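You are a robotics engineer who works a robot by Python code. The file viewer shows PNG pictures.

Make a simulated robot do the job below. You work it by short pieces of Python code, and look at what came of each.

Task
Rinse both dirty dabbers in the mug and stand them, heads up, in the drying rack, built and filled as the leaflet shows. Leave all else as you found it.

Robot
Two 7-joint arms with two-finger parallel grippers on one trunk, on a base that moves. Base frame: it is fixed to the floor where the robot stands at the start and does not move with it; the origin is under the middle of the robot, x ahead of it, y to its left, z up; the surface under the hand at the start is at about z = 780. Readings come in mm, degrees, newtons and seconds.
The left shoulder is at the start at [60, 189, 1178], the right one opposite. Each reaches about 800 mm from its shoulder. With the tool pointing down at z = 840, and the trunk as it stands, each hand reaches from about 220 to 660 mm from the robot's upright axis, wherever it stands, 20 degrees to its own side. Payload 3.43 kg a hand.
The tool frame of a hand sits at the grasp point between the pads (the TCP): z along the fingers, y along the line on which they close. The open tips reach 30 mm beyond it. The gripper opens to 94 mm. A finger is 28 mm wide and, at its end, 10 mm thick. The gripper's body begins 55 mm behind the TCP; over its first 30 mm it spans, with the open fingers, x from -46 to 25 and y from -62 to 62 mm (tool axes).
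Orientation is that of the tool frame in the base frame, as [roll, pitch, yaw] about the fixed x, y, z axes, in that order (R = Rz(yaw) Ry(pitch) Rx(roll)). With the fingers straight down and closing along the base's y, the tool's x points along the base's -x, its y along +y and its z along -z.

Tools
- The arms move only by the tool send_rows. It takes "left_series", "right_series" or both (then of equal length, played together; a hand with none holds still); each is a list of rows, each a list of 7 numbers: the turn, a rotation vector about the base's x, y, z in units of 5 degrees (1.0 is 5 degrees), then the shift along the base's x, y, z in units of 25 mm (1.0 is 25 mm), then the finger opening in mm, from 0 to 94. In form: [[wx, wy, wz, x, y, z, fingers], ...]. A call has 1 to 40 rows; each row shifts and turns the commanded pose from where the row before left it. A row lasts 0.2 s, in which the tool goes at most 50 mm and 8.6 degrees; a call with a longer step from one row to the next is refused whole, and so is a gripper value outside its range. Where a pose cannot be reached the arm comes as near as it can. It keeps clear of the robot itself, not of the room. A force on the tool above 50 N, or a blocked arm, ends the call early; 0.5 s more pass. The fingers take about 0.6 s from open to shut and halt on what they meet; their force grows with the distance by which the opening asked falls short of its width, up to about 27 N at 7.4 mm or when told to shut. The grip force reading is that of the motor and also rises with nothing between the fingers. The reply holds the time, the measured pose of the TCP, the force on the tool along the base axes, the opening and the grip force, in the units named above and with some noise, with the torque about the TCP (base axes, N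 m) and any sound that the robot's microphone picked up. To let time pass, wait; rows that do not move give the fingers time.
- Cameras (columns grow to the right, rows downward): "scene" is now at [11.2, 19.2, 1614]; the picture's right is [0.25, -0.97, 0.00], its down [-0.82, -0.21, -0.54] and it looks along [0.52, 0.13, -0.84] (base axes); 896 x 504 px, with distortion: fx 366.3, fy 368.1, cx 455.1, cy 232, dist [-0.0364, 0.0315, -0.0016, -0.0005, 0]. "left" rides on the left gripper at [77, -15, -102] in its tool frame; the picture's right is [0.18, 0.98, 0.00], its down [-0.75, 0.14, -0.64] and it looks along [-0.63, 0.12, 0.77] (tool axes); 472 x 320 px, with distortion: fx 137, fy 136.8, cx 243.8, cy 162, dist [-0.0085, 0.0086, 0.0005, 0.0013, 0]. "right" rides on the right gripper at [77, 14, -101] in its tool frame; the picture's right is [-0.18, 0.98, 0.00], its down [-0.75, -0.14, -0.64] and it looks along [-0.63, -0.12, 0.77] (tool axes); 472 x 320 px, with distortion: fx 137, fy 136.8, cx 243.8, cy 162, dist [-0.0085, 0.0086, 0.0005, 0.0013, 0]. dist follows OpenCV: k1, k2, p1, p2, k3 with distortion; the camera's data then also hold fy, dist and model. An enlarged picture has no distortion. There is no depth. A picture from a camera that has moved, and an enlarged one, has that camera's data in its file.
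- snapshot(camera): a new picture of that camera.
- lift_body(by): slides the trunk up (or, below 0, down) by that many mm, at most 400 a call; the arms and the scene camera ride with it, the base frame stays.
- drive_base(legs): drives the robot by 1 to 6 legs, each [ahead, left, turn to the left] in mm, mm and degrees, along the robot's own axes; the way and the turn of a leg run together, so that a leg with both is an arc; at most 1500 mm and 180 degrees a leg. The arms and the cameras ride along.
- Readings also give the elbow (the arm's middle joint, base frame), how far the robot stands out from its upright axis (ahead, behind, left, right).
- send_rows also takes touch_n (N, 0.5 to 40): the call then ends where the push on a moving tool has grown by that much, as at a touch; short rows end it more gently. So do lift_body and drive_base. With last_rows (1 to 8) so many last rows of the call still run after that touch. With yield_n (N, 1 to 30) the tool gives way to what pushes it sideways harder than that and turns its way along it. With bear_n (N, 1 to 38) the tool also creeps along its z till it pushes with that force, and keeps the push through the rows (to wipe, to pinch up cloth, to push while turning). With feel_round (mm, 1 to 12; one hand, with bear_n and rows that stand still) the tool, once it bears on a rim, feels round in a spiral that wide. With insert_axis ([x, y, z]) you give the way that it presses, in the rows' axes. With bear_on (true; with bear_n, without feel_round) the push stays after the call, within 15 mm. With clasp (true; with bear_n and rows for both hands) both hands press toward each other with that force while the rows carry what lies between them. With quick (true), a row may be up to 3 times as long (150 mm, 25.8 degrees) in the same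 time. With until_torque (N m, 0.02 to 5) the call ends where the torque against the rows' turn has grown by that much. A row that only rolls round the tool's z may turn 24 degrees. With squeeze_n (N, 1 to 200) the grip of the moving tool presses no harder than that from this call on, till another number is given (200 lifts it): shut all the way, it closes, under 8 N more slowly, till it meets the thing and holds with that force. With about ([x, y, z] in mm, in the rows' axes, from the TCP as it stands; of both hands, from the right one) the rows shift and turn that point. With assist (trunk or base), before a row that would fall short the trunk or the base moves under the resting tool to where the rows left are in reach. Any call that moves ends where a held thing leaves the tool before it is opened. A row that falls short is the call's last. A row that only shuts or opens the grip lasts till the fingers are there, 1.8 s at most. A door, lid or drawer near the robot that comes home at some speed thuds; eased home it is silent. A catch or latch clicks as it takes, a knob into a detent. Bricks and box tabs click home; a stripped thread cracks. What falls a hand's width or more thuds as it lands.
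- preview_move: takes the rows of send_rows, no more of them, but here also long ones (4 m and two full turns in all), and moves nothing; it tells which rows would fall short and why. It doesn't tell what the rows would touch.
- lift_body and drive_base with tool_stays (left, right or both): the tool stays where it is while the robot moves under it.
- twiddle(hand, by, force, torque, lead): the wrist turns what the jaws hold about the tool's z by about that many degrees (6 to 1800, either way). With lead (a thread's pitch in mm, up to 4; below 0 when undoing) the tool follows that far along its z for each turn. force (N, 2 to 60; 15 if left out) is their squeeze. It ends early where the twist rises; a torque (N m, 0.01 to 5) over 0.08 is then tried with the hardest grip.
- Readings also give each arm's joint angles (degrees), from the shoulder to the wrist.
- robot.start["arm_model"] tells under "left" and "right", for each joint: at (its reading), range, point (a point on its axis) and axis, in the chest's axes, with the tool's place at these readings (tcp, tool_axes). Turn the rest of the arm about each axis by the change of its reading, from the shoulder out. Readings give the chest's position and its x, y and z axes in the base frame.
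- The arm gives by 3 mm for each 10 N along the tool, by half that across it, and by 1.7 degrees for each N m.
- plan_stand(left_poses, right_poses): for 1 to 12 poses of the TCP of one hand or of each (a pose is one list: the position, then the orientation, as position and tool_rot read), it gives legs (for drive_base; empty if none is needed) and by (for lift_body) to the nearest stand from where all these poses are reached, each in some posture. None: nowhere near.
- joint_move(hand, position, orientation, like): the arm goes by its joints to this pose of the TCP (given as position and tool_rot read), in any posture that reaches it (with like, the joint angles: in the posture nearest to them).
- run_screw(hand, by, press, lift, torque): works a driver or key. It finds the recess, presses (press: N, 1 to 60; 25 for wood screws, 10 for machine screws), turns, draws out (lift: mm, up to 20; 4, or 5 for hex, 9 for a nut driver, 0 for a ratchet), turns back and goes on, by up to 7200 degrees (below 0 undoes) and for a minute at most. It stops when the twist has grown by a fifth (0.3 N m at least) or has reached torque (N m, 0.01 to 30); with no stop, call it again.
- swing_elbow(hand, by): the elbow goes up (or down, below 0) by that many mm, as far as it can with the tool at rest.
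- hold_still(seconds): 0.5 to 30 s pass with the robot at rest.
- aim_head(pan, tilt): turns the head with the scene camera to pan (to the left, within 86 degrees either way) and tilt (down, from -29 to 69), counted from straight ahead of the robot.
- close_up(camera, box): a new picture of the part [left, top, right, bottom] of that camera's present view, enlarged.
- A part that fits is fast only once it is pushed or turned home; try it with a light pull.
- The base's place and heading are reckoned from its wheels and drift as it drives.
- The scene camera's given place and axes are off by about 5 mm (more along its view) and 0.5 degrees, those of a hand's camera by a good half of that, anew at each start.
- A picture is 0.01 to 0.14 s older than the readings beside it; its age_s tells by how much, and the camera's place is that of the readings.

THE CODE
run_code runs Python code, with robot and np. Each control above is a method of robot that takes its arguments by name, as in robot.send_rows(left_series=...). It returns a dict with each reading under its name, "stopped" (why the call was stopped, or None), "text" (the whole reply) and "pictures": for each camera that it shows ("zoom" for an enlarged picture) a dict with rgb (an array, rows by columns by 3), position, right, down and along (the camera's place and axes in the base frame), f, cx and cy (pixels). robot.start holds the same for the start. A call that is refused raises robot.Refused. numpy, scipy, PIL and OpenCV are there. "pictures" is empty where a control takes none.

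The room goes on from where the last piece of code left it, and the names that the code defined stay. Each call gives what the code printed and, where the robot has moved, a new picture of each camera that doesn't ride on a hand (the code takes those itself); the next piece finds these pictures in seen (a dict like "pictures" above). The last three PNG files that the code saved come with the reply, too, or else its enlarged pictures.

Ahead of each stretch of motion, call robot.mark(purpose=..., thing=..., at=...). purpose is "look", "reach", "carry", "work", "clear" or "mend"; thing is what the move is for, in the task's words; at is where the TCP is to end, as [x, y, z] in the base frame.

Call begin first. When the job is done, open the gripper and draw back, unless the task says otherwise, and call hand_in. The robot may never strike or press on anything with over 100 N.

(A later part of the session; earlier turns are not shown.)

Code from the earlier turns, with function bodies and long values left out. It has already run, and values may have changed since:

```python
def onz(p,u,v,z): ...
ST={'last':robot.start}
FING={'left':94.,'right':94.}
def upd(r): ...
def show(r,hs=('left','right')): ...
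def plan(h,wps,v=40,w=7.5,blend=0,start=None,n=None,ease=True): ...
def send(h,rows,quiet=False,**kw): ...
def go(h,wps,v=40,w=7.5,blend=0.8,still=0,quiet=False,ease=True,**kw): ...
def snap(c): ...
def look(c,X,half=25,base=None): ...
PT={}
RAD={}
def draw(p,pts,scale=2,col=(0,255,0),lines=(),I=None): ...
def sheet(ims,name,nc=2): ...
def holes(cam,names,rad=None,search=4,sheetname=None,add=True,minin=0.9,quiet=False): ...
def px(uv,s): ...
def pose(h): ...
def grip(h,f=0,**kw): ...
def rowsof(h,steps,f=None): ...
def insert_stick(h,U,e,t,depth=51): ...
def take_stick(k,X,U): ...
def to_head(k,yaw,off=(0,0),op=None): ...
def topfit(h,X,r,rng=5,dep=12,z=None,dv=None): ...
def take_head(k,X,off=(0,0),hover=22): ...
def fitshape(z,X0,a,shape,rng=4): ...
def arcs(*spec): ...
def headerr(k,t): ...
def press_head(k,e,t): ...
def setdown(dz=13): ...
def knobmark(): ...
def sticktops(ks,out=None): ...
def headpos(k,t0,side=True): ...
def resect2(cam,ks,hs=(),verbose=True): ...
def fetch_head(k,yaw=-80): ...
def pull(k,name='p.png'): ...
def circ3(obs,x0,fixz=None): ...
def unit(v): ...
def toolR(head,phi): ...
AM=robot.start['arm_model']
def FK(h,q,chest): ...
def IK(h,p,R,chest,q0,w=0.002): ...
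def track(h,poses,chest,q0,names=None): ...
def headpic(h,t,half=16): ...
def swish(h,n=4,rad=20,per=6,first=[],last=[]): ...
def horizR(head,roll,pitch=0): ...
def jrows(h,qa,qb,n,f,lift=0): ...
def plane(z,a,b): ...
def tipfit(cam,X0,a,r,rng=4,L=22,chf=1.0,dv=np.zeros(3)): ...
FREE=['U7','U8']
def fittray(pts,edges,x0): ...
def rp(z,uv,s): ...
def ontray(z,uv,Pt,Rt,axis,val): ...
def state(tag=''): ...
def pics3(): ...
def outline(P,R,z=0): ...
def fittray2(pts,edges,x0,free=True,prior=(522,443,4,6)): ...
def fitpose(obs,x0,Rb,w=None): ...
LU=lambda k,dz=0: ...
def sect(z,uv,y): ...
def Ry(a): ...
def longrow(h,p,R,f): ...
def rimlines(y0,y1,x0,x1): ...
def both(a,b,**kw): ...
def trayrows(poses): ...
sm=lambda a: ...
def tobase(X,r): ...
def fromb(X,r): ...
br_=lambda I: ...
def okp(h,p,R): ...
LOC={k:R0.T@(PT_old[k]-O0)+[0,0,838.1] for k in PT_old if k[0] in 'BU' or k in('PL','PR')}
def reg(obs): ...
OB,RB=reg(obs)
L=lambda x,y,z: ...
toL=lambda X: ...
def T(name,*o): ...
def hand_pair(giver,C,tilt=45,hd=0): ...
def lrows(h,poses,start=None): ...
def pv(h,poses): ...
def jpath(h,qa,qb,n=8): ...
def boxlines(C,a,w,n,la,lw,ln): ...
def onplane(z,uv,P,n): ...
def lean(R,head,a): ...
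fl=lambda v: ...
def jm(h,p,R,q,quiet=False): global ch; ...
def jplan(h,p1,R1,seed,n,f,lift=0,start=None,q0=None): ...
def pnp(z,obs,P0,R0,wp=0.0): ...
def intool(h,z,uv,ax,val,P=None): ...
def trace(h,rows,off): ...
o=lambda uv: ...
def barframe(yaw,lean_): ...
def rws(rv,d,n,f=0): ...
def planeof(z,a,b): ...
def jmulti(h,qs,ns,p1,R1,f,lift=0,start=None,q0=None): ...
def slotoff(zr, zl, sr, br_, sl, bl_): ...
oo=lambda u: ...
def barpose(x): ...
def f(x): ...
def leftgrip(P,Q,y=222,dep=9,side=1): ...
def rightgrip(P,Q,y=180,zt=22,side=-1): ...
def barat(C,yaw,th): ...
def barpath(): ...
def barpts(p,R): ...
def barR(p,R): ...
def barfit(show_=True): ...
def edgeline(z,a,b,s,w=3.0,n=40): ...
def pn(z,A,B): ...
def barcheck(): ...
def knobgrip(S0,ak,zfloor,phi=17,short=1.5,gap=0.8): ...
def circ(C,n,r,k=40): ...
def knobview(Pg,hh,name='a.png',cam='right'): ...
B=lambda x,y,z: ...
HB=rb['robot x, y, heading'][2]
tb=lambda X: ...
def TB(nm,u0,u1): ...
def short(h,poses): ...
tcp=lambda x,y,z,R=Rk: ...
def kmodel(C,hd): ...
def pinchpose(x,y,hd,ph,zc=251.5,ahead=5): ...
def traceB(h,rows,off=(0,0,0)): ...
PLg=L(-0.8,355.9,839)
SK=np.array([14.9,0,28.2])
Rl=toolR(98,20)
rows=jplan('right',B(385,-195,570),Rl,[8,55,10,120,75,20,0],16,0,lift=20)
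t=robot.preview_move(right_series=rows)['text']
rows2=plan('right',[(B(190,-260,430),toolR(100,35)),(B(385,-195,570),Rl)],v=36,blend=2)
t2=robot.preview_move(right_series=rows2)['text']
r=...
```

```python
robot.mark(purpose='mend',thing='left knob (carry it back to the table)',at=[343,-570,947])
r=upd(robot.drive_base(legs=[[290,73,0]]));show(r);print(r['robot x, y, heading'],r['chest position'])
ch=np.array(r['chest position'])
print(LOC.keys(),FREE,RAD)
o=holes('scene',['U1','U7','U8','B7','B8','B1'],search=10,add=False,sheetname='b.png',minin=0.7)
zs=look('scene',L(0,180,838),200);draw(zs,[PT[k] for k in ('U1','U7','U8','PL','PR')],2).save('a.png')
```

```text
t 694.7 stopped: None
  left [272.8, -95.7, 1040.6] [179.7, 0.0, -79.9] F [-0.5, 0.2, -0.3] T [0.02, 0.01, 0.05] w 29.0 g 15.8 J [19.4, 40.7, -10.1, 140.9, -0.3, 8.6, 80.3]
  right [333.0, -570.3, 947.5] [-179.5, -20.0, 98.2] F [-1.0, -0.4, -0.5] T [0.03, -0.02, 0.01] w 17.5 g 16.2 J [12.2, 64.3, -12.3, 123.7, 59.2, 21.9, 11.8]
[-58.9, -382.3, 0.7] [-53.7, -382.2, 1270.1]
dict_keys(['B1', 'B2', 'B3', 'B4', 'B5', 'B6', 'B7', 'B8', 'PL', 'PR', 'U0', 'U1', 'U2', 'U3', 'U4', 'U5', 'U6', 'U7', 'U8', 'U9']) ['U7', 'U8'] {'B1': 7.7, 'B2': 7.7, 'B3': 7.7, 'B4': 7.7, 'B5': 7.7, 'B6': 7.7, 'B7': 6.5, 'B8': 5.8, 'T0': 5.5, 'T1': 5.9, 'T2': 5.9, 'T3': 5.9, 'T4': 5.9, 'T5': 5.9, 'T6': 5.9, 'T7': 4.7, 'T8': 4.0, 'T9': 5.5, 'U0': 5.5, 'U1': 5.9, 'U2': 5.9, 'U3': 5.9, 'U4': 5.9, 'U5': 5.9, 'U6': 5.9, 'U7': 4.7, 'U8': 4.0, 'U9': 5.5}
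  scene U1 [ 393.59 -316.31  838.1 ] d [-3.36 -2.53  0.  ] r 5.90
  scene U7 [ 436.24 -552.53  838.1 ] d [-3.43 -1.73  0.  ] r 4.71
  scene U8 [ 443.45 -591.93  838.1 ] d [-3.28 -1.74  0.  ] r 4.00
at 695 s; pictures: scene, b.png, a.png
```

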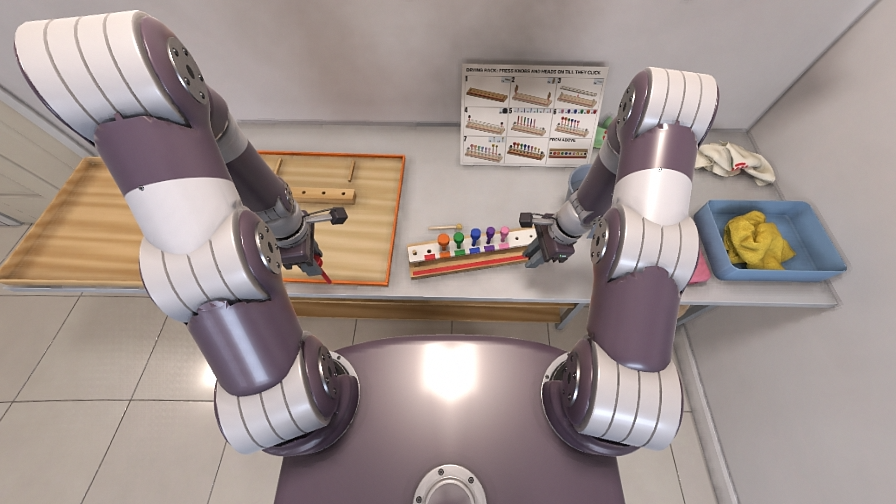

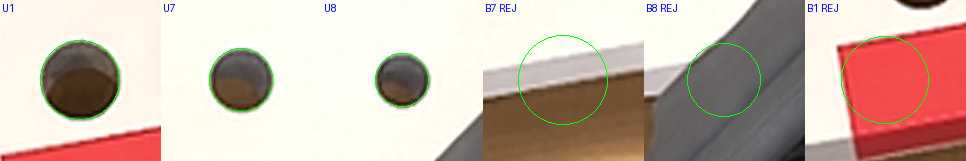

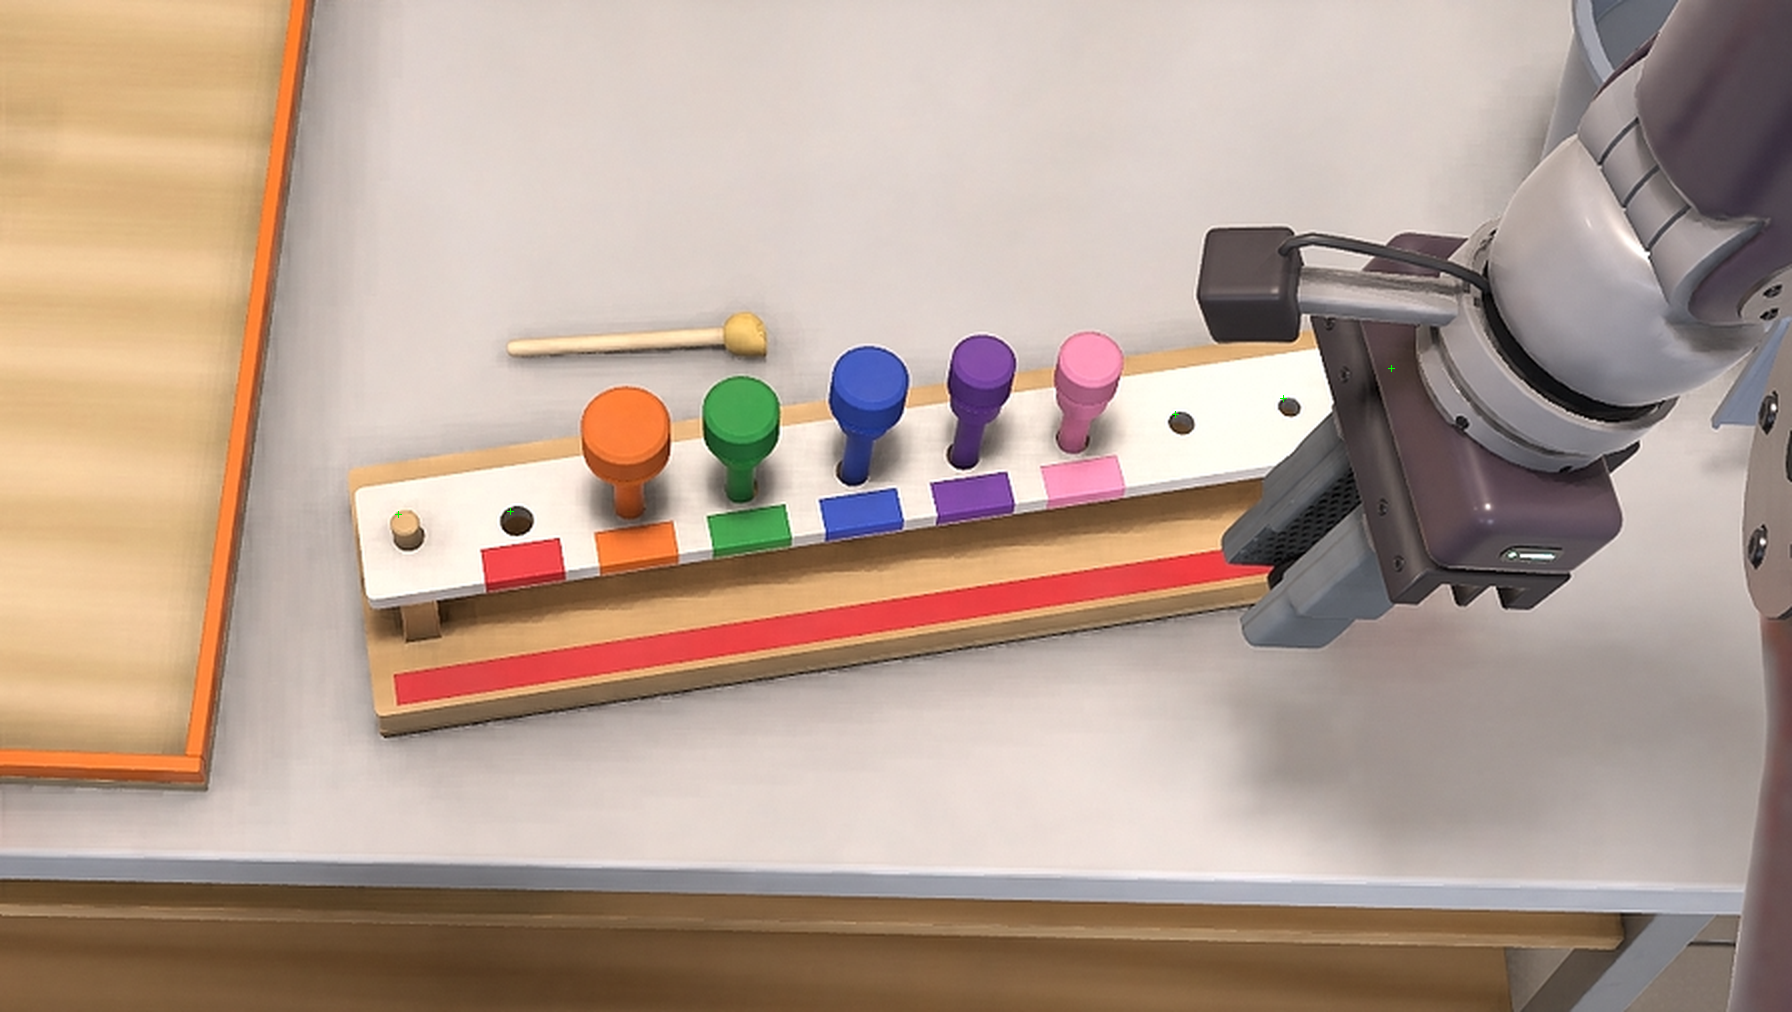

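```python
dsh=np.array([-3.35,-2.0,0]);OB=OB+dsh
for k in PT: PT[k]=PT[k]+dsh
for k in ('U1','U7','U8'): PT[k]=o[k].copy()
print(toL(PT['U1']),toL(PT['U8']),PT['PL'])
KL=np.array([341,-565,790.8]);pl=KL-Rl@[-10,0,24.5]
robot.mark(purpose='mend',thing='left knob (lay it on the table for a new grip)',at=fl(pl))
r=go('right',[(pl+[0,0,12],Rl)],v=30)
r=send('right',rowsof('right',[([0,0,-16],8)]),touch_n=2)
p,R=pose('right');print(p-pl)
```

```text
[ -0.55 317.53 838.1 ] [ -0.74  37.43 838.1 ] [ 386.31 -278.02  849.04]
t 697.3 stopped: None
  right [340.3, -564.3, 826.9] [-179.8, -20.0, 97.7] F [0.0, 0.1, 0.2] T [0.0, -0.05, 0.02] w 17.5 g 16.3 J [10.9, 83.8, -7.9, 105.2, 74.8, 19.7, -2.9]
  > right joints allow a turn about the tool's z of: [170.0, -170.0]
t 699.1 stopped: stopped in row 6 (right hand): the force on the tool changed by as much as was asked; the commanded pose now lies on the row's line, as far along as the tool got
  right [339.6, -563.2, 819.9] [-179.8, -20.0, 97.7] F [0.8, -0.4, 0.2] T [0.02, 0.06, 0.01] w 17.5 g 16.0 J [10.9, 85.0, -7.5, 104.0, 75.7, 19.6, -4.0]
  > right joints allow a turn about the tool's z of: [170.0, -210.0]
  > stopped in row 6 (right hand): the force on the tool changed by as much as was asked; the commanded pose now lies on the row's line, as far along as the tool got
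[0.93 2.27 1.34]
at 699 s; pictures: scene
```

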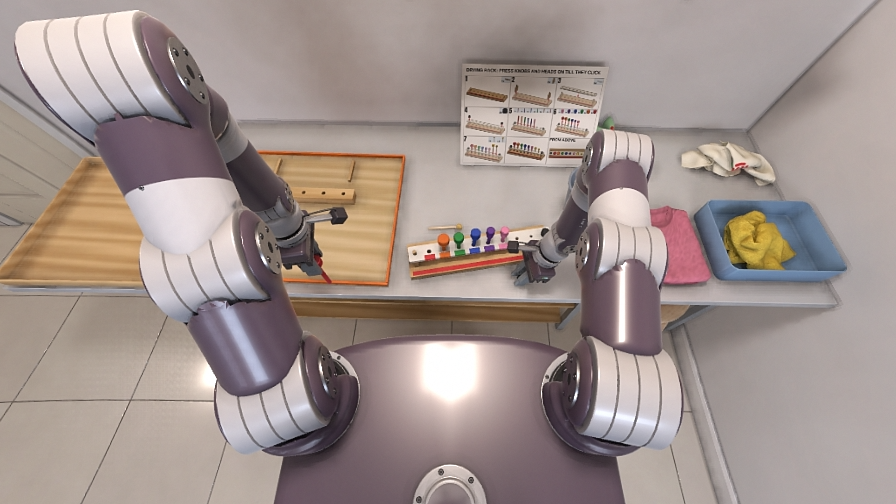

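```python
p,R=pose('right');KL=p+R@[-10,0,24.5];KL[2]=790.8
ak=R[:,1].copy();ak[2]=0;ak=unit(ak);S0=KL-ak*9.25
pg,Rg=knobgrip(S0,ak,780);print(pg,ak)
robot.mark(purpose='mend',thing='left knob (new grip, socket first)',at=fl(pg+[0,0,30]))
rows=[[0,0,0,0,0,0,24.],[0,0,0,0,0,0,32.]];FING['right']=32.
rows+=plan('right',[(p+[0,0,28],R,38),(p+[4,0,42],toolR(143,18),42),(pg+[0,0,30],Rg,42)],v=25,w=7.5,blend=0.6)
t=robot.preview_move(right_series=rows)['text'];print(t[:300])
if 'every row' in t:
    r=send('right',rows)
    zR=look('right',KL,25);zS=look('scene',KL,25);HB0=HB;HB=0
    hd=np.degrees(np.arctan2(ak[1],ak[0]))
    sheet([draw(zR,[],2,lines=kmodel(KL,hd)),draw(zS,[],1,lines=kmodel(KL,hd))],'a.png')
```

```text
[ 356.12 -560.74  813.58] [0.99 0.14 0.  ]
every row is in reach
t 703.1 stopped: None
  right [354.7, -561.3, 843.5] [179.9, -17.0, -171.8] F [-0.4, 0.5, 0.7] T [0.02, -0.02, 0.01] w 42.2 g 0.0 J [-1.8, 83.3, -9.6, 95.0, -3.2, 28.2, -2.7]
  > right joints allow a turn about the tool's z of: [170.0, -170.0]
at 703 s; pictures: scene, a.png
```

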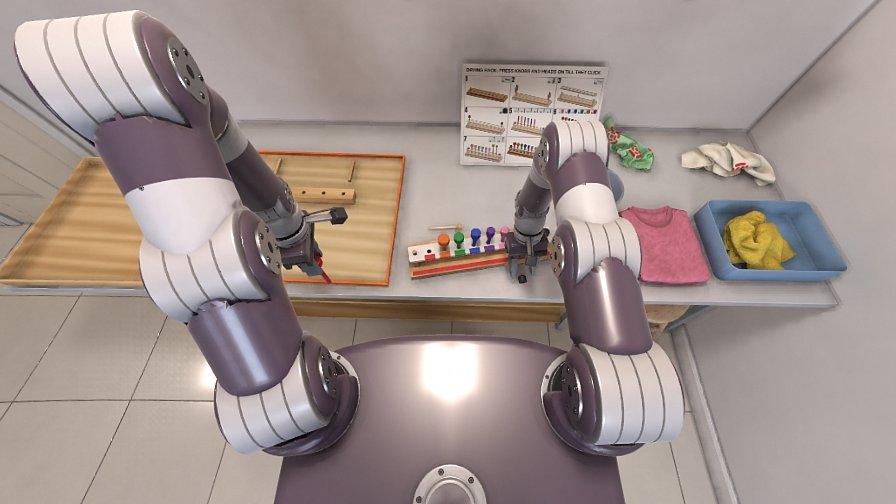

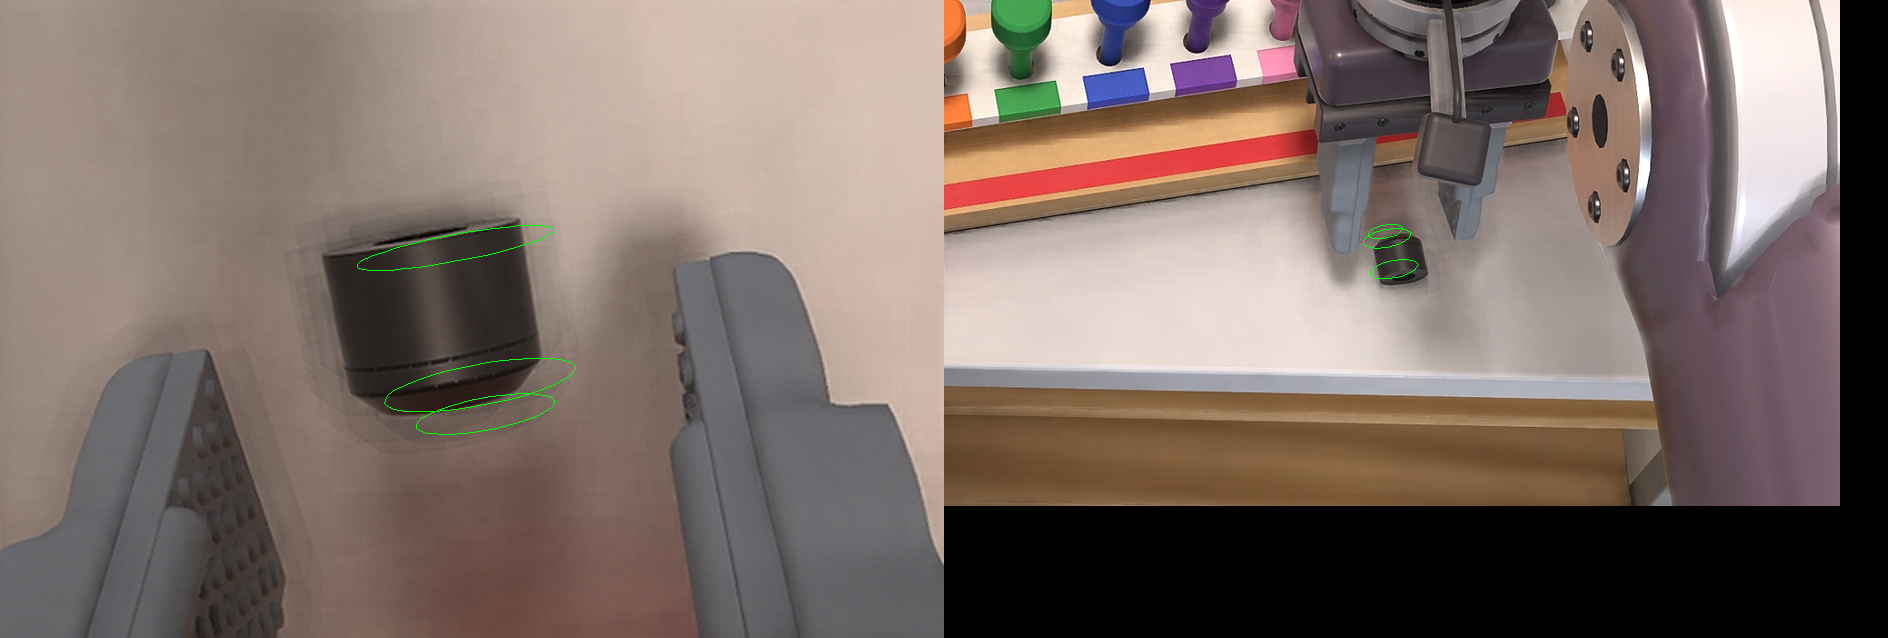

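```python
a1=onz(zR,*px((323,257),2),790.8);a2=onz(zR,*px((520,218),2),790.8);S0=(a1+a2)/2;print(S0,np.linalg.norm(a1-a2))
b1=onz(zR,*px((351,394),2),790.8);b2=onz(zR,*px((541,356),2),790.8);ak=unit((b1+b2)/2-S0);print(ak,np.linalg.norm((b1+b2)/2-S0), np.degrees(np.arctan2(ak[1],ak[0])), np.degrees(np.arctan2(*(a2-a1)[1::-1]))-90)
ak=unit(np.array([np.cos(np.radians(8)),np.sin(np.radians(8)),0]))
pg,Rg=knobgrip(S0,ak,780,phi=11);print(pg,toL(pg+Rg@[-46,38,-95]),toL(pg+Rg@[-46,-38,-95]))
robot.mark(purpose='mend',thing='left knob (new grip, socket first)',at=fl(pg))
r=go('right',[(pg+[0,0,6],Rg,38)],v=12,w=3)
zR=look('right',S0+ak*9,25);zS=look('scene',S0+[40,0,50],60);p,R=pose('right');print('socket in tool',R.T@(S0-p))
sheet([draw(zR,[],2,lines=kmodel(S0+ak*9.25,8)),draw(zS,[],1)],'a.png')
```

```text
[ 331.55 -567.67  790.8 ] 21.83502883510773
[0.99 0.13 0.  ] 15.145016004751882 7.337149833622722 9.05401284888643
[ 352.31 -564.75  812.92] [-20.81 115.9  897.4 ] [-23.85  39.96 897.4 ]
t 704.3 stopped: None
  right [349.0, -565.6, 818.0] [179.8, -11.1, -172.1] F [0.5, -1.1, -0.3] T [-0.04, 0.03, 0.02] w 39.5 g 0.0 J [-0.7, 84.4, -7.2, 97.1, -3.9, 16.6, -2.6]
  > right joints allow a turn about the tool's z of: [170.0, -170.0]
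socket in tool [12.94  0.85 31.27]
at 704 s; pictures: scene, a.png
```

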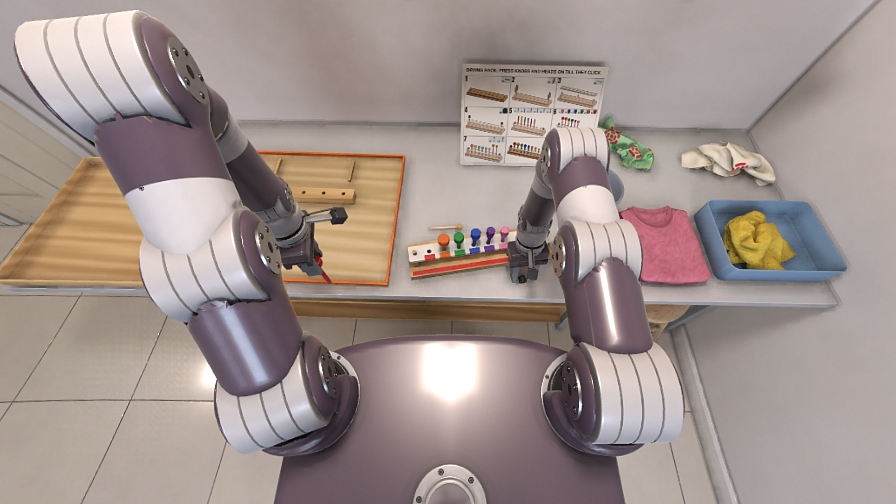

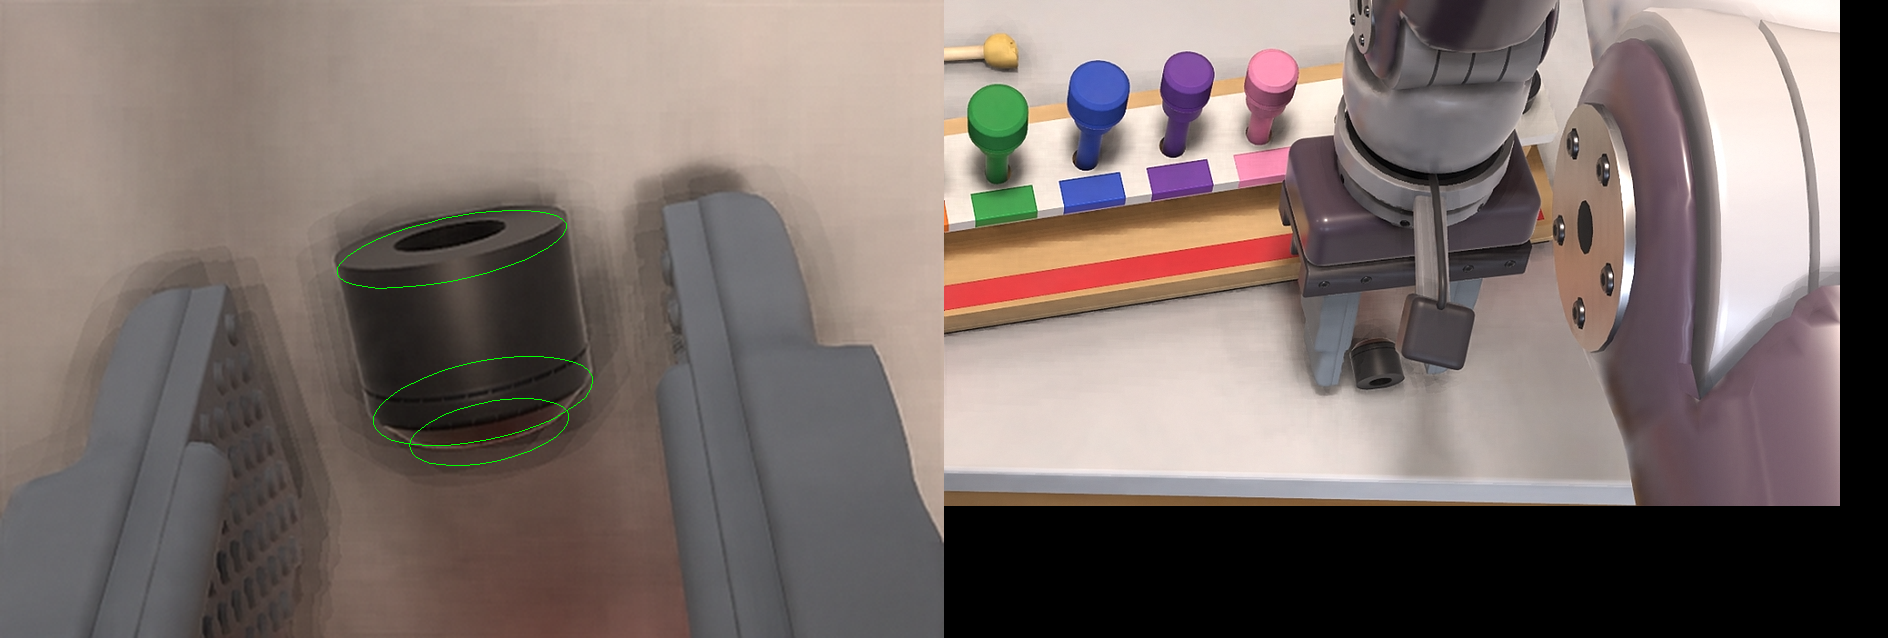

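```python
S0=onz(zR,*px((450,236),2),790.8);print(S0)
pg,Rg=knobgrip(S0,ak,780,phi=11);p,R=pose('right');d=pg-p;print(d)
r=send('right',rowsof('right',[([d[0],d[1],-1.5],2),([0,0,d[2]+1.5-0.5],3)],f=34),touch_n=2)
p,R=pose('right');print('corner',p+R@[-14,0,30],'socket in tool',R.T@(S0-p))
```

```text
[ 330.49 -567.72  790.8 ]
[ 1.01  1.15 -6.05]
t 706.0 stopped: stopped in row 5 (right hand): the force on the tool changed by as much as was asked; the commanded pose now lies on the row's line, as far along as the tool got
  right [350.0, -565.5, 813.1] [179.8, -11.1, -172.1] F [0.3, 0.1, -0.6] T [0.02, 0.03, 0.02] w 34.3 g 0.0 J [-0.9, 85.6, -7.2, 95.5, -3.8, 17.1, -2.6]
  > right joints allow a turn about the tool's z of: [170.0, -170.0]
  > stopped in row 5 (right hand): the force on the tool changed by as much as was asked; the commanded pose now lies on the row's line, as far along as the tool got
corner [ 359.87 -563.36  780.91] socket in tool [17.05 -0.29 26.05]
at 706 s; pictures: scene
```

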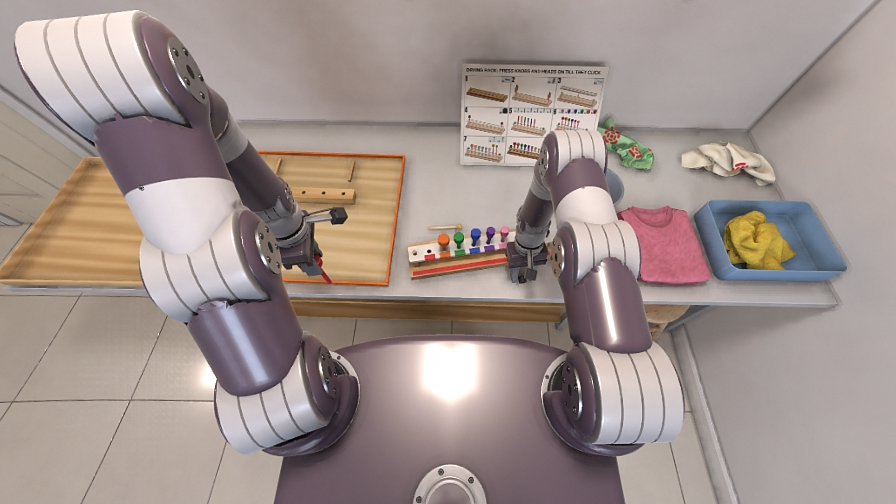

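```python
r=grip('right',0,squeeze_n=200)
p,R=pose('right');zR=look('right',S0+ak*9,20)
nS=R.T@(-ak);SK=R.T@(S0-p);SK[1]=0;print(SK,nS)
draw(zR,[],2,lines=kmodel(p+R@SK+ak*9.25,8)).save('a.png')
Rm=toolR(192,-79);print(Rm@nS)
Pg=np.array([PT['PL'][0],PT['PL'][1],838.1])
pm=Pg-Rm@SK;print(pm)
q=track('right',[(p+[-5,0,50],R),(pm+[-30,-120,100],toolR(190,-40)),(pm+[0,0,30],Rm),(pm,Rm)],ch,ST['last']['right_joint angles'])
```

```text
t 706.5 stopped: None
  right [351.9, -566.2, 811.1] [179.8, -11.2, -172.1] F [0.4, -0.6, 0.2] T [0.01, -0.04, 0.03] w 20.8 g 26.8 J [-0.8, 85.6, -7.2, 95.5, -3.9, 17.2, -2.6]
  > right joints allow a turn about the tool's z of: [170.0, -170.0]
[16.93  0.   26.57] [ 0.98 -0.    0.19]
[ 0. -0. -1.]
[ 363.95 -282.77  859.79]
right 0 [-2.0, 77.0, -7.0, 104.0, -4.0, 18.0, -2.0] err 0.0 worst 0.0
right 1 [-36.0, 59.0, 7.0, 132.0, 20.0, -56.0, 9.0] err 0.0 worst 0.0
right 2 [-57.0, 94.0, 4.0, 92.0, 44.0, -86.0, 7.0] err 0.0 worst 0.0
right 3 [-57.0, 100.0, 3.0, 85.0, 44.0, -85.0, 6.0] err 0.0 worst 0.0
at 707 s; pictures: scene, a.png
```

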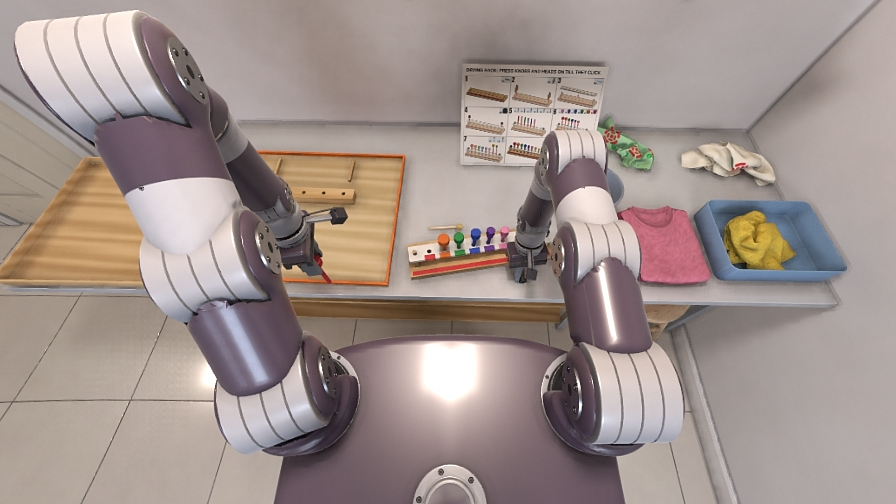

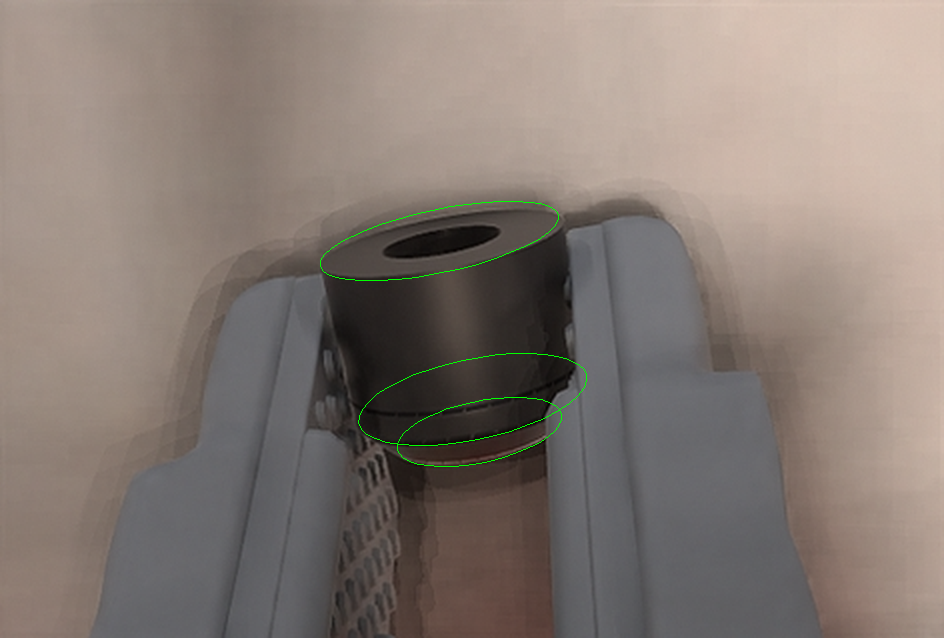

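```python
W=[(p+[-14,0,60],toolR(188,2)),(L(-85,230,925),toolR(190,-42)),(pm+[-16,-6,42],Rm),(pm+[0,0,20],Rm)]
rows=plan('right',W,v=32,w=7,blend=0.9)+[[0]*7]
t=robot.preview_move(right_series=rows)['text'];print(t[:400]);trace('right',rows,SK);trace('right',rows,(77,14,-101))
if 'every row' in t:
    robot.mark(purpose='mend',thing='left knob (carry it to its peg)',at=fl(pm+[0,0,20]))
    r=send('right',rows)
    p,R=pose('right');print(p+R@SK-Pg,R@nS)
    knobview(Pg,(p+R@SK)[2]-838.1)
```

```text
every row is in reach
[-110.   81.  805.] [-115.   84.  833.] [-114.   97.  850.] [-109.  119.  857.] [-103.  142.  864.] [-97. 165. 871.] [-91. 188. 879.] [-85. 212. 887.] [-76. 235. 891.] [-65. 258. 890.] [-53. 281. 887.] [-42. 304. 884.] [-30. 327. 882.] [-17. 347. 876.] [ -7. 355. 866.] [ -1. 357. 858.] [ -1. 357. 858.] 
[-149.   96.  941.] [-165.  100.  964.] [-178.  113.  975.] [-187.  135.  974.] [-195.  158.  971.] [-201.  181.  966.] [-206.  204.  960.] [-209.  227.  954.] [-208.  249.  942.] [-202.  272.  925.] [-193.  294.  905.] [-183.  316.  886.] [-171.  338.  866.] [-154.  357.  844.] [-144.  365.  831.] [-138.  366.  823.] [-138.  366.  823.] 
t 710.1 stopped: None
  right [364.2, -282.6, 877.9] [179.2, 79.3, -168.5] F [0.4, 0.8, 0.3] T [0.0, 0.0, -0.01] w 20.8 g 27.0 J [-55.9, 90.8, 15.6, 82.5, 43.5, -85.9, 6.5]
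  > right joints allow a turn about the tool's z of: [160.0, -180.0]
[ 2.25  0.92 17.73] [ 0.01  0.   -1.  ]
at 710 s; pictures: scene, a.png
```

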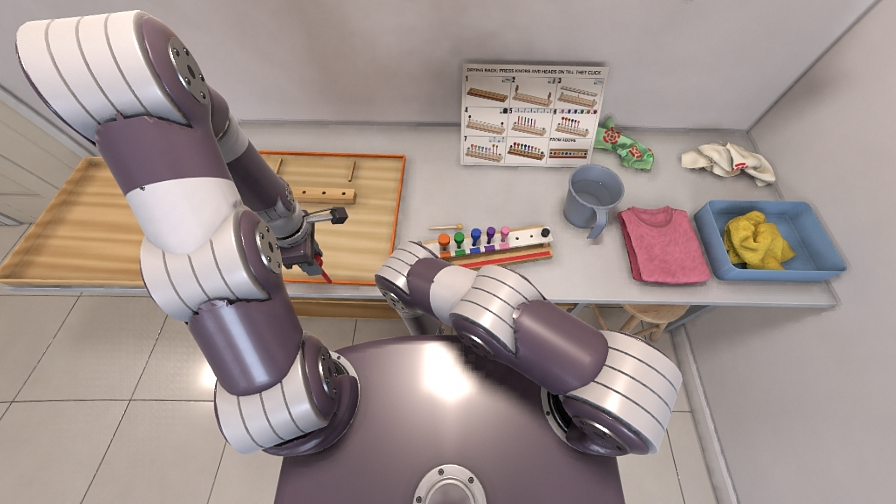

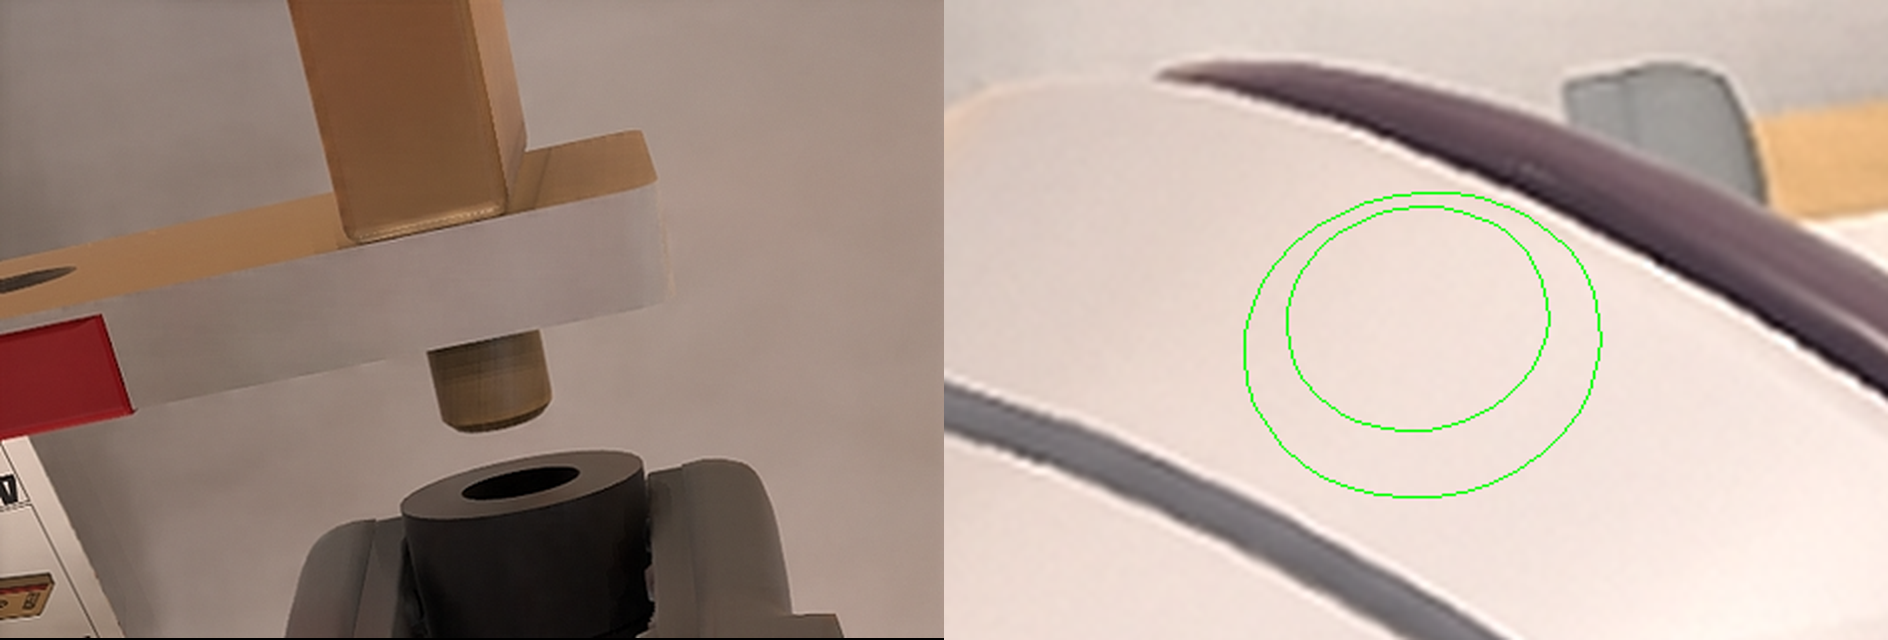

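```python
Rr=toolR(-79.7,0)
robot.mark(purpose='mend',thing='red stick (carry it toward its hole)',at=[372,-212,1035])
print(short('left',[(np.array([372,-212,1035.]),Rr)]))
r=go('left',[([372,-212,1035],Rr)],v=32)
p,R=pose('right');hh=(p+R@SK)[2]-838.1
zl=look('left',Pg+[0,-18,8],35)
sheet([draw(snap('left'),[],2),draw(zl,[],2,lines=[circ(Pg+[0,0,hh+18.5],np.array([0,0,1.]),7.9),circ(Pg+[0,0,hh+15.1],np.array([0,0,1.]),10.8),circ(PT['U1'],np.array([0,0,1.]),5.9)])],'a.png')
o=holes('left',['U1','U7','U8'],search=5,add=False,sheetname='b.png',minin=0.7)
```

```text
ok
t 712.6 stopped: None
  left [372.4, -212.6, 1035.7] [180.0, -0.2, -79.9] F [0.5, 0.7, 0.6] T [0.03, -0.04, -0.02] w 29.0 g 15.4 J [-3.6, 49.0, -12.8, 122.8, 0.7, 20.9, 102.5]
  > left joints allow a turn about the tool's z of: [270.0, -70.0]
  left U1 [ 392.24 -316.61  838.1 ] d [-1.35 -0.3   0.  ] r 5.92
at 713 s; pictures: scene, a.png, b.png
```

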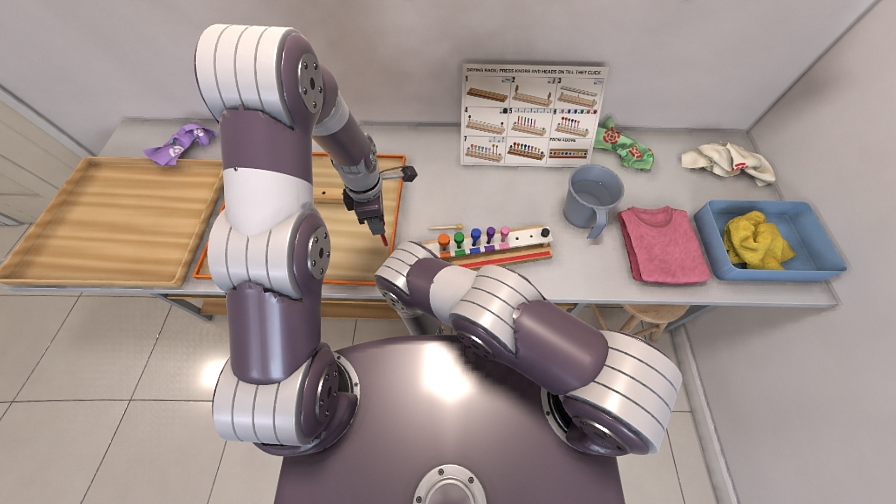

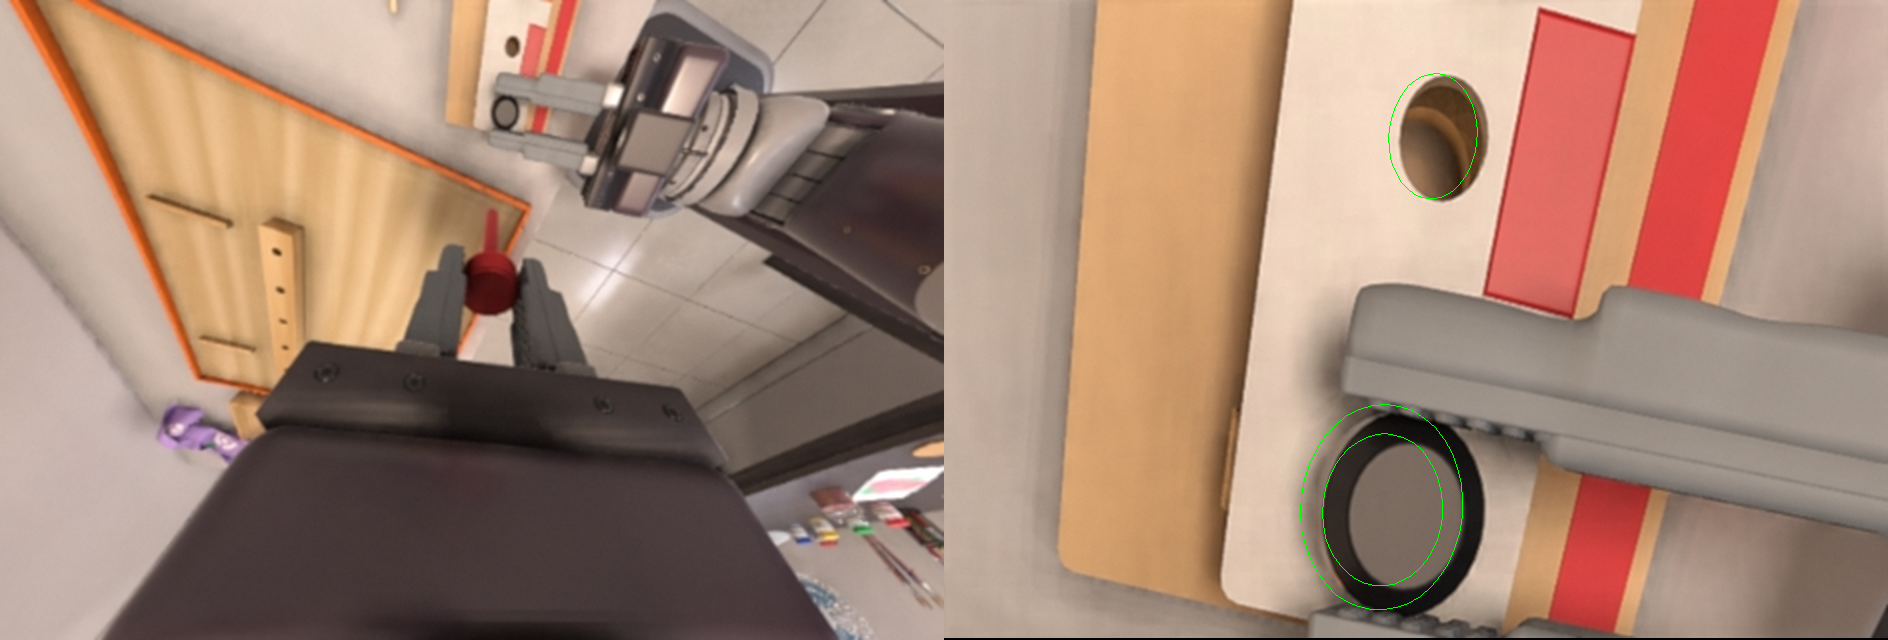

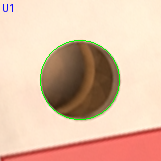

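```python
def kv2():
    p,R=pose('right');hh=(p+R@SK)[2]-838.1
    o=holes('left',['U1'],search=5,add=False,minin=0.7);dv=o['U1']-PT['U1'] if 'U1' in o else np.zeros(3)
    zl=look('left',Pg+[0,0,hh+10],18);zr=look('right',Pg+[0,0,10],18);up=np.array([0,0,1.])
    sheet([draw(zr,[],2),draw(zl,[],2,lines=[circ(Pg+dv+[0,0,hh+18.5],up,7.5),circ(Pg+dv+[0,0,hh+15.1],up,10.8)])],'a.png');print('socket above bar %.1f'%hh)
robot.mark(purpose='mend',thing='left knob (set it on its peg)',at=fl(pm+[0,0,12]))
d=RB@np.array([1.3,-1.0,0])
r=send('right',rowsof('right',[([d[0],d[1],-2],1),([0,0,-2.5],1),([0,0,0],2)]),touch_n=3)
kv2()
```

```text
t 713.6 stopped: None
  right [365.8, -284.3, 872.9] [179.2, 79.2, -168.5] F [0.3, -0.6, -0.2] T [-0.04, -0.04, 0.0] w 20.8 g 26.8 J [-55.8, 91.7, 15.5, 81.6, 43.4, -85.7, 6.3]
  > right joints allow a turn about the tool's z of: [160.0, -180.0]
  left U1 [ 392.46 -316.5   838.1 ] d [-1.13 -0.19  0.  ] r 5.92
socket above bar 12.7
at 714 s; pictures: scene, a.png
```

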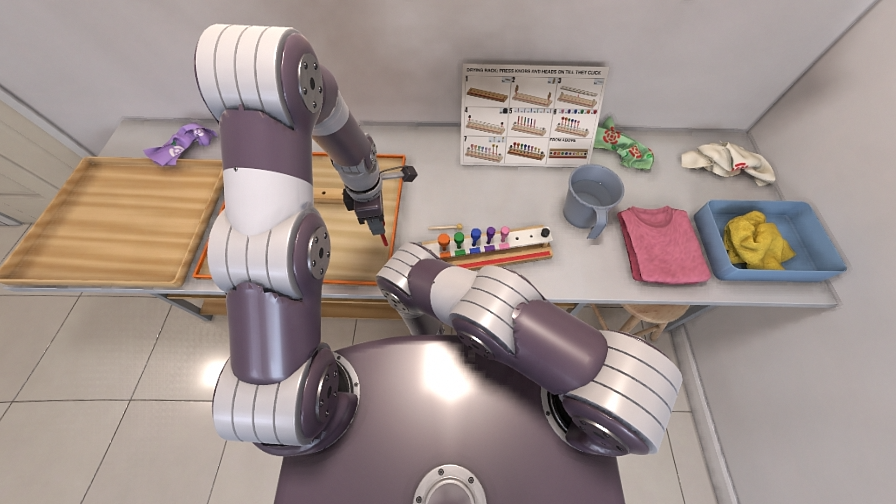

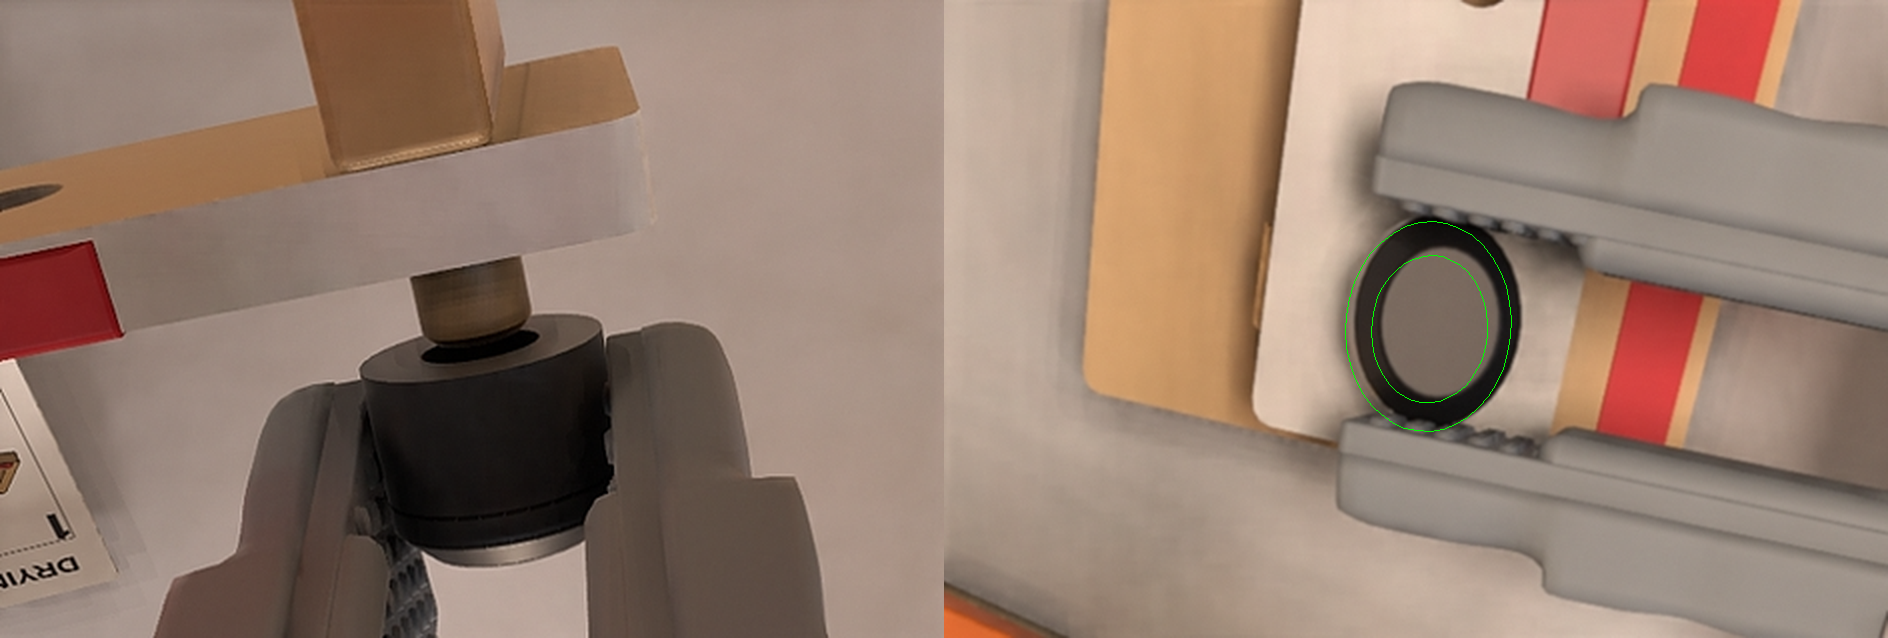

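```python
d=RB@np.array([0.8,0,0])
r=send('right',rowsof('right',[([d[0],d[1],-0.5],1),([0,0,-6],5)]),touch_n=3)
kv2()
```

```text
t 715.0 stopped: None
  right [365.9, -283.3, 867.1] [179.2, 79.3, -168.6] F [0.1, 0.1, -0.3] T [0.0, 0.01, 0.0] w 20.8 g 26.9 J [-55.6, 92.9, 15.1, 80.2, 43.3, -85.3, 5.9]
  > right joints allow a turn about the tool's z of: [160.0, -170.0]
  left U1 [ 392.48 -316.55  838.1 ] d [-1.11 -0.24  0.  ] r 5.92
socket above bar 7.4
at 715 s; pictures: scene, a.png
```

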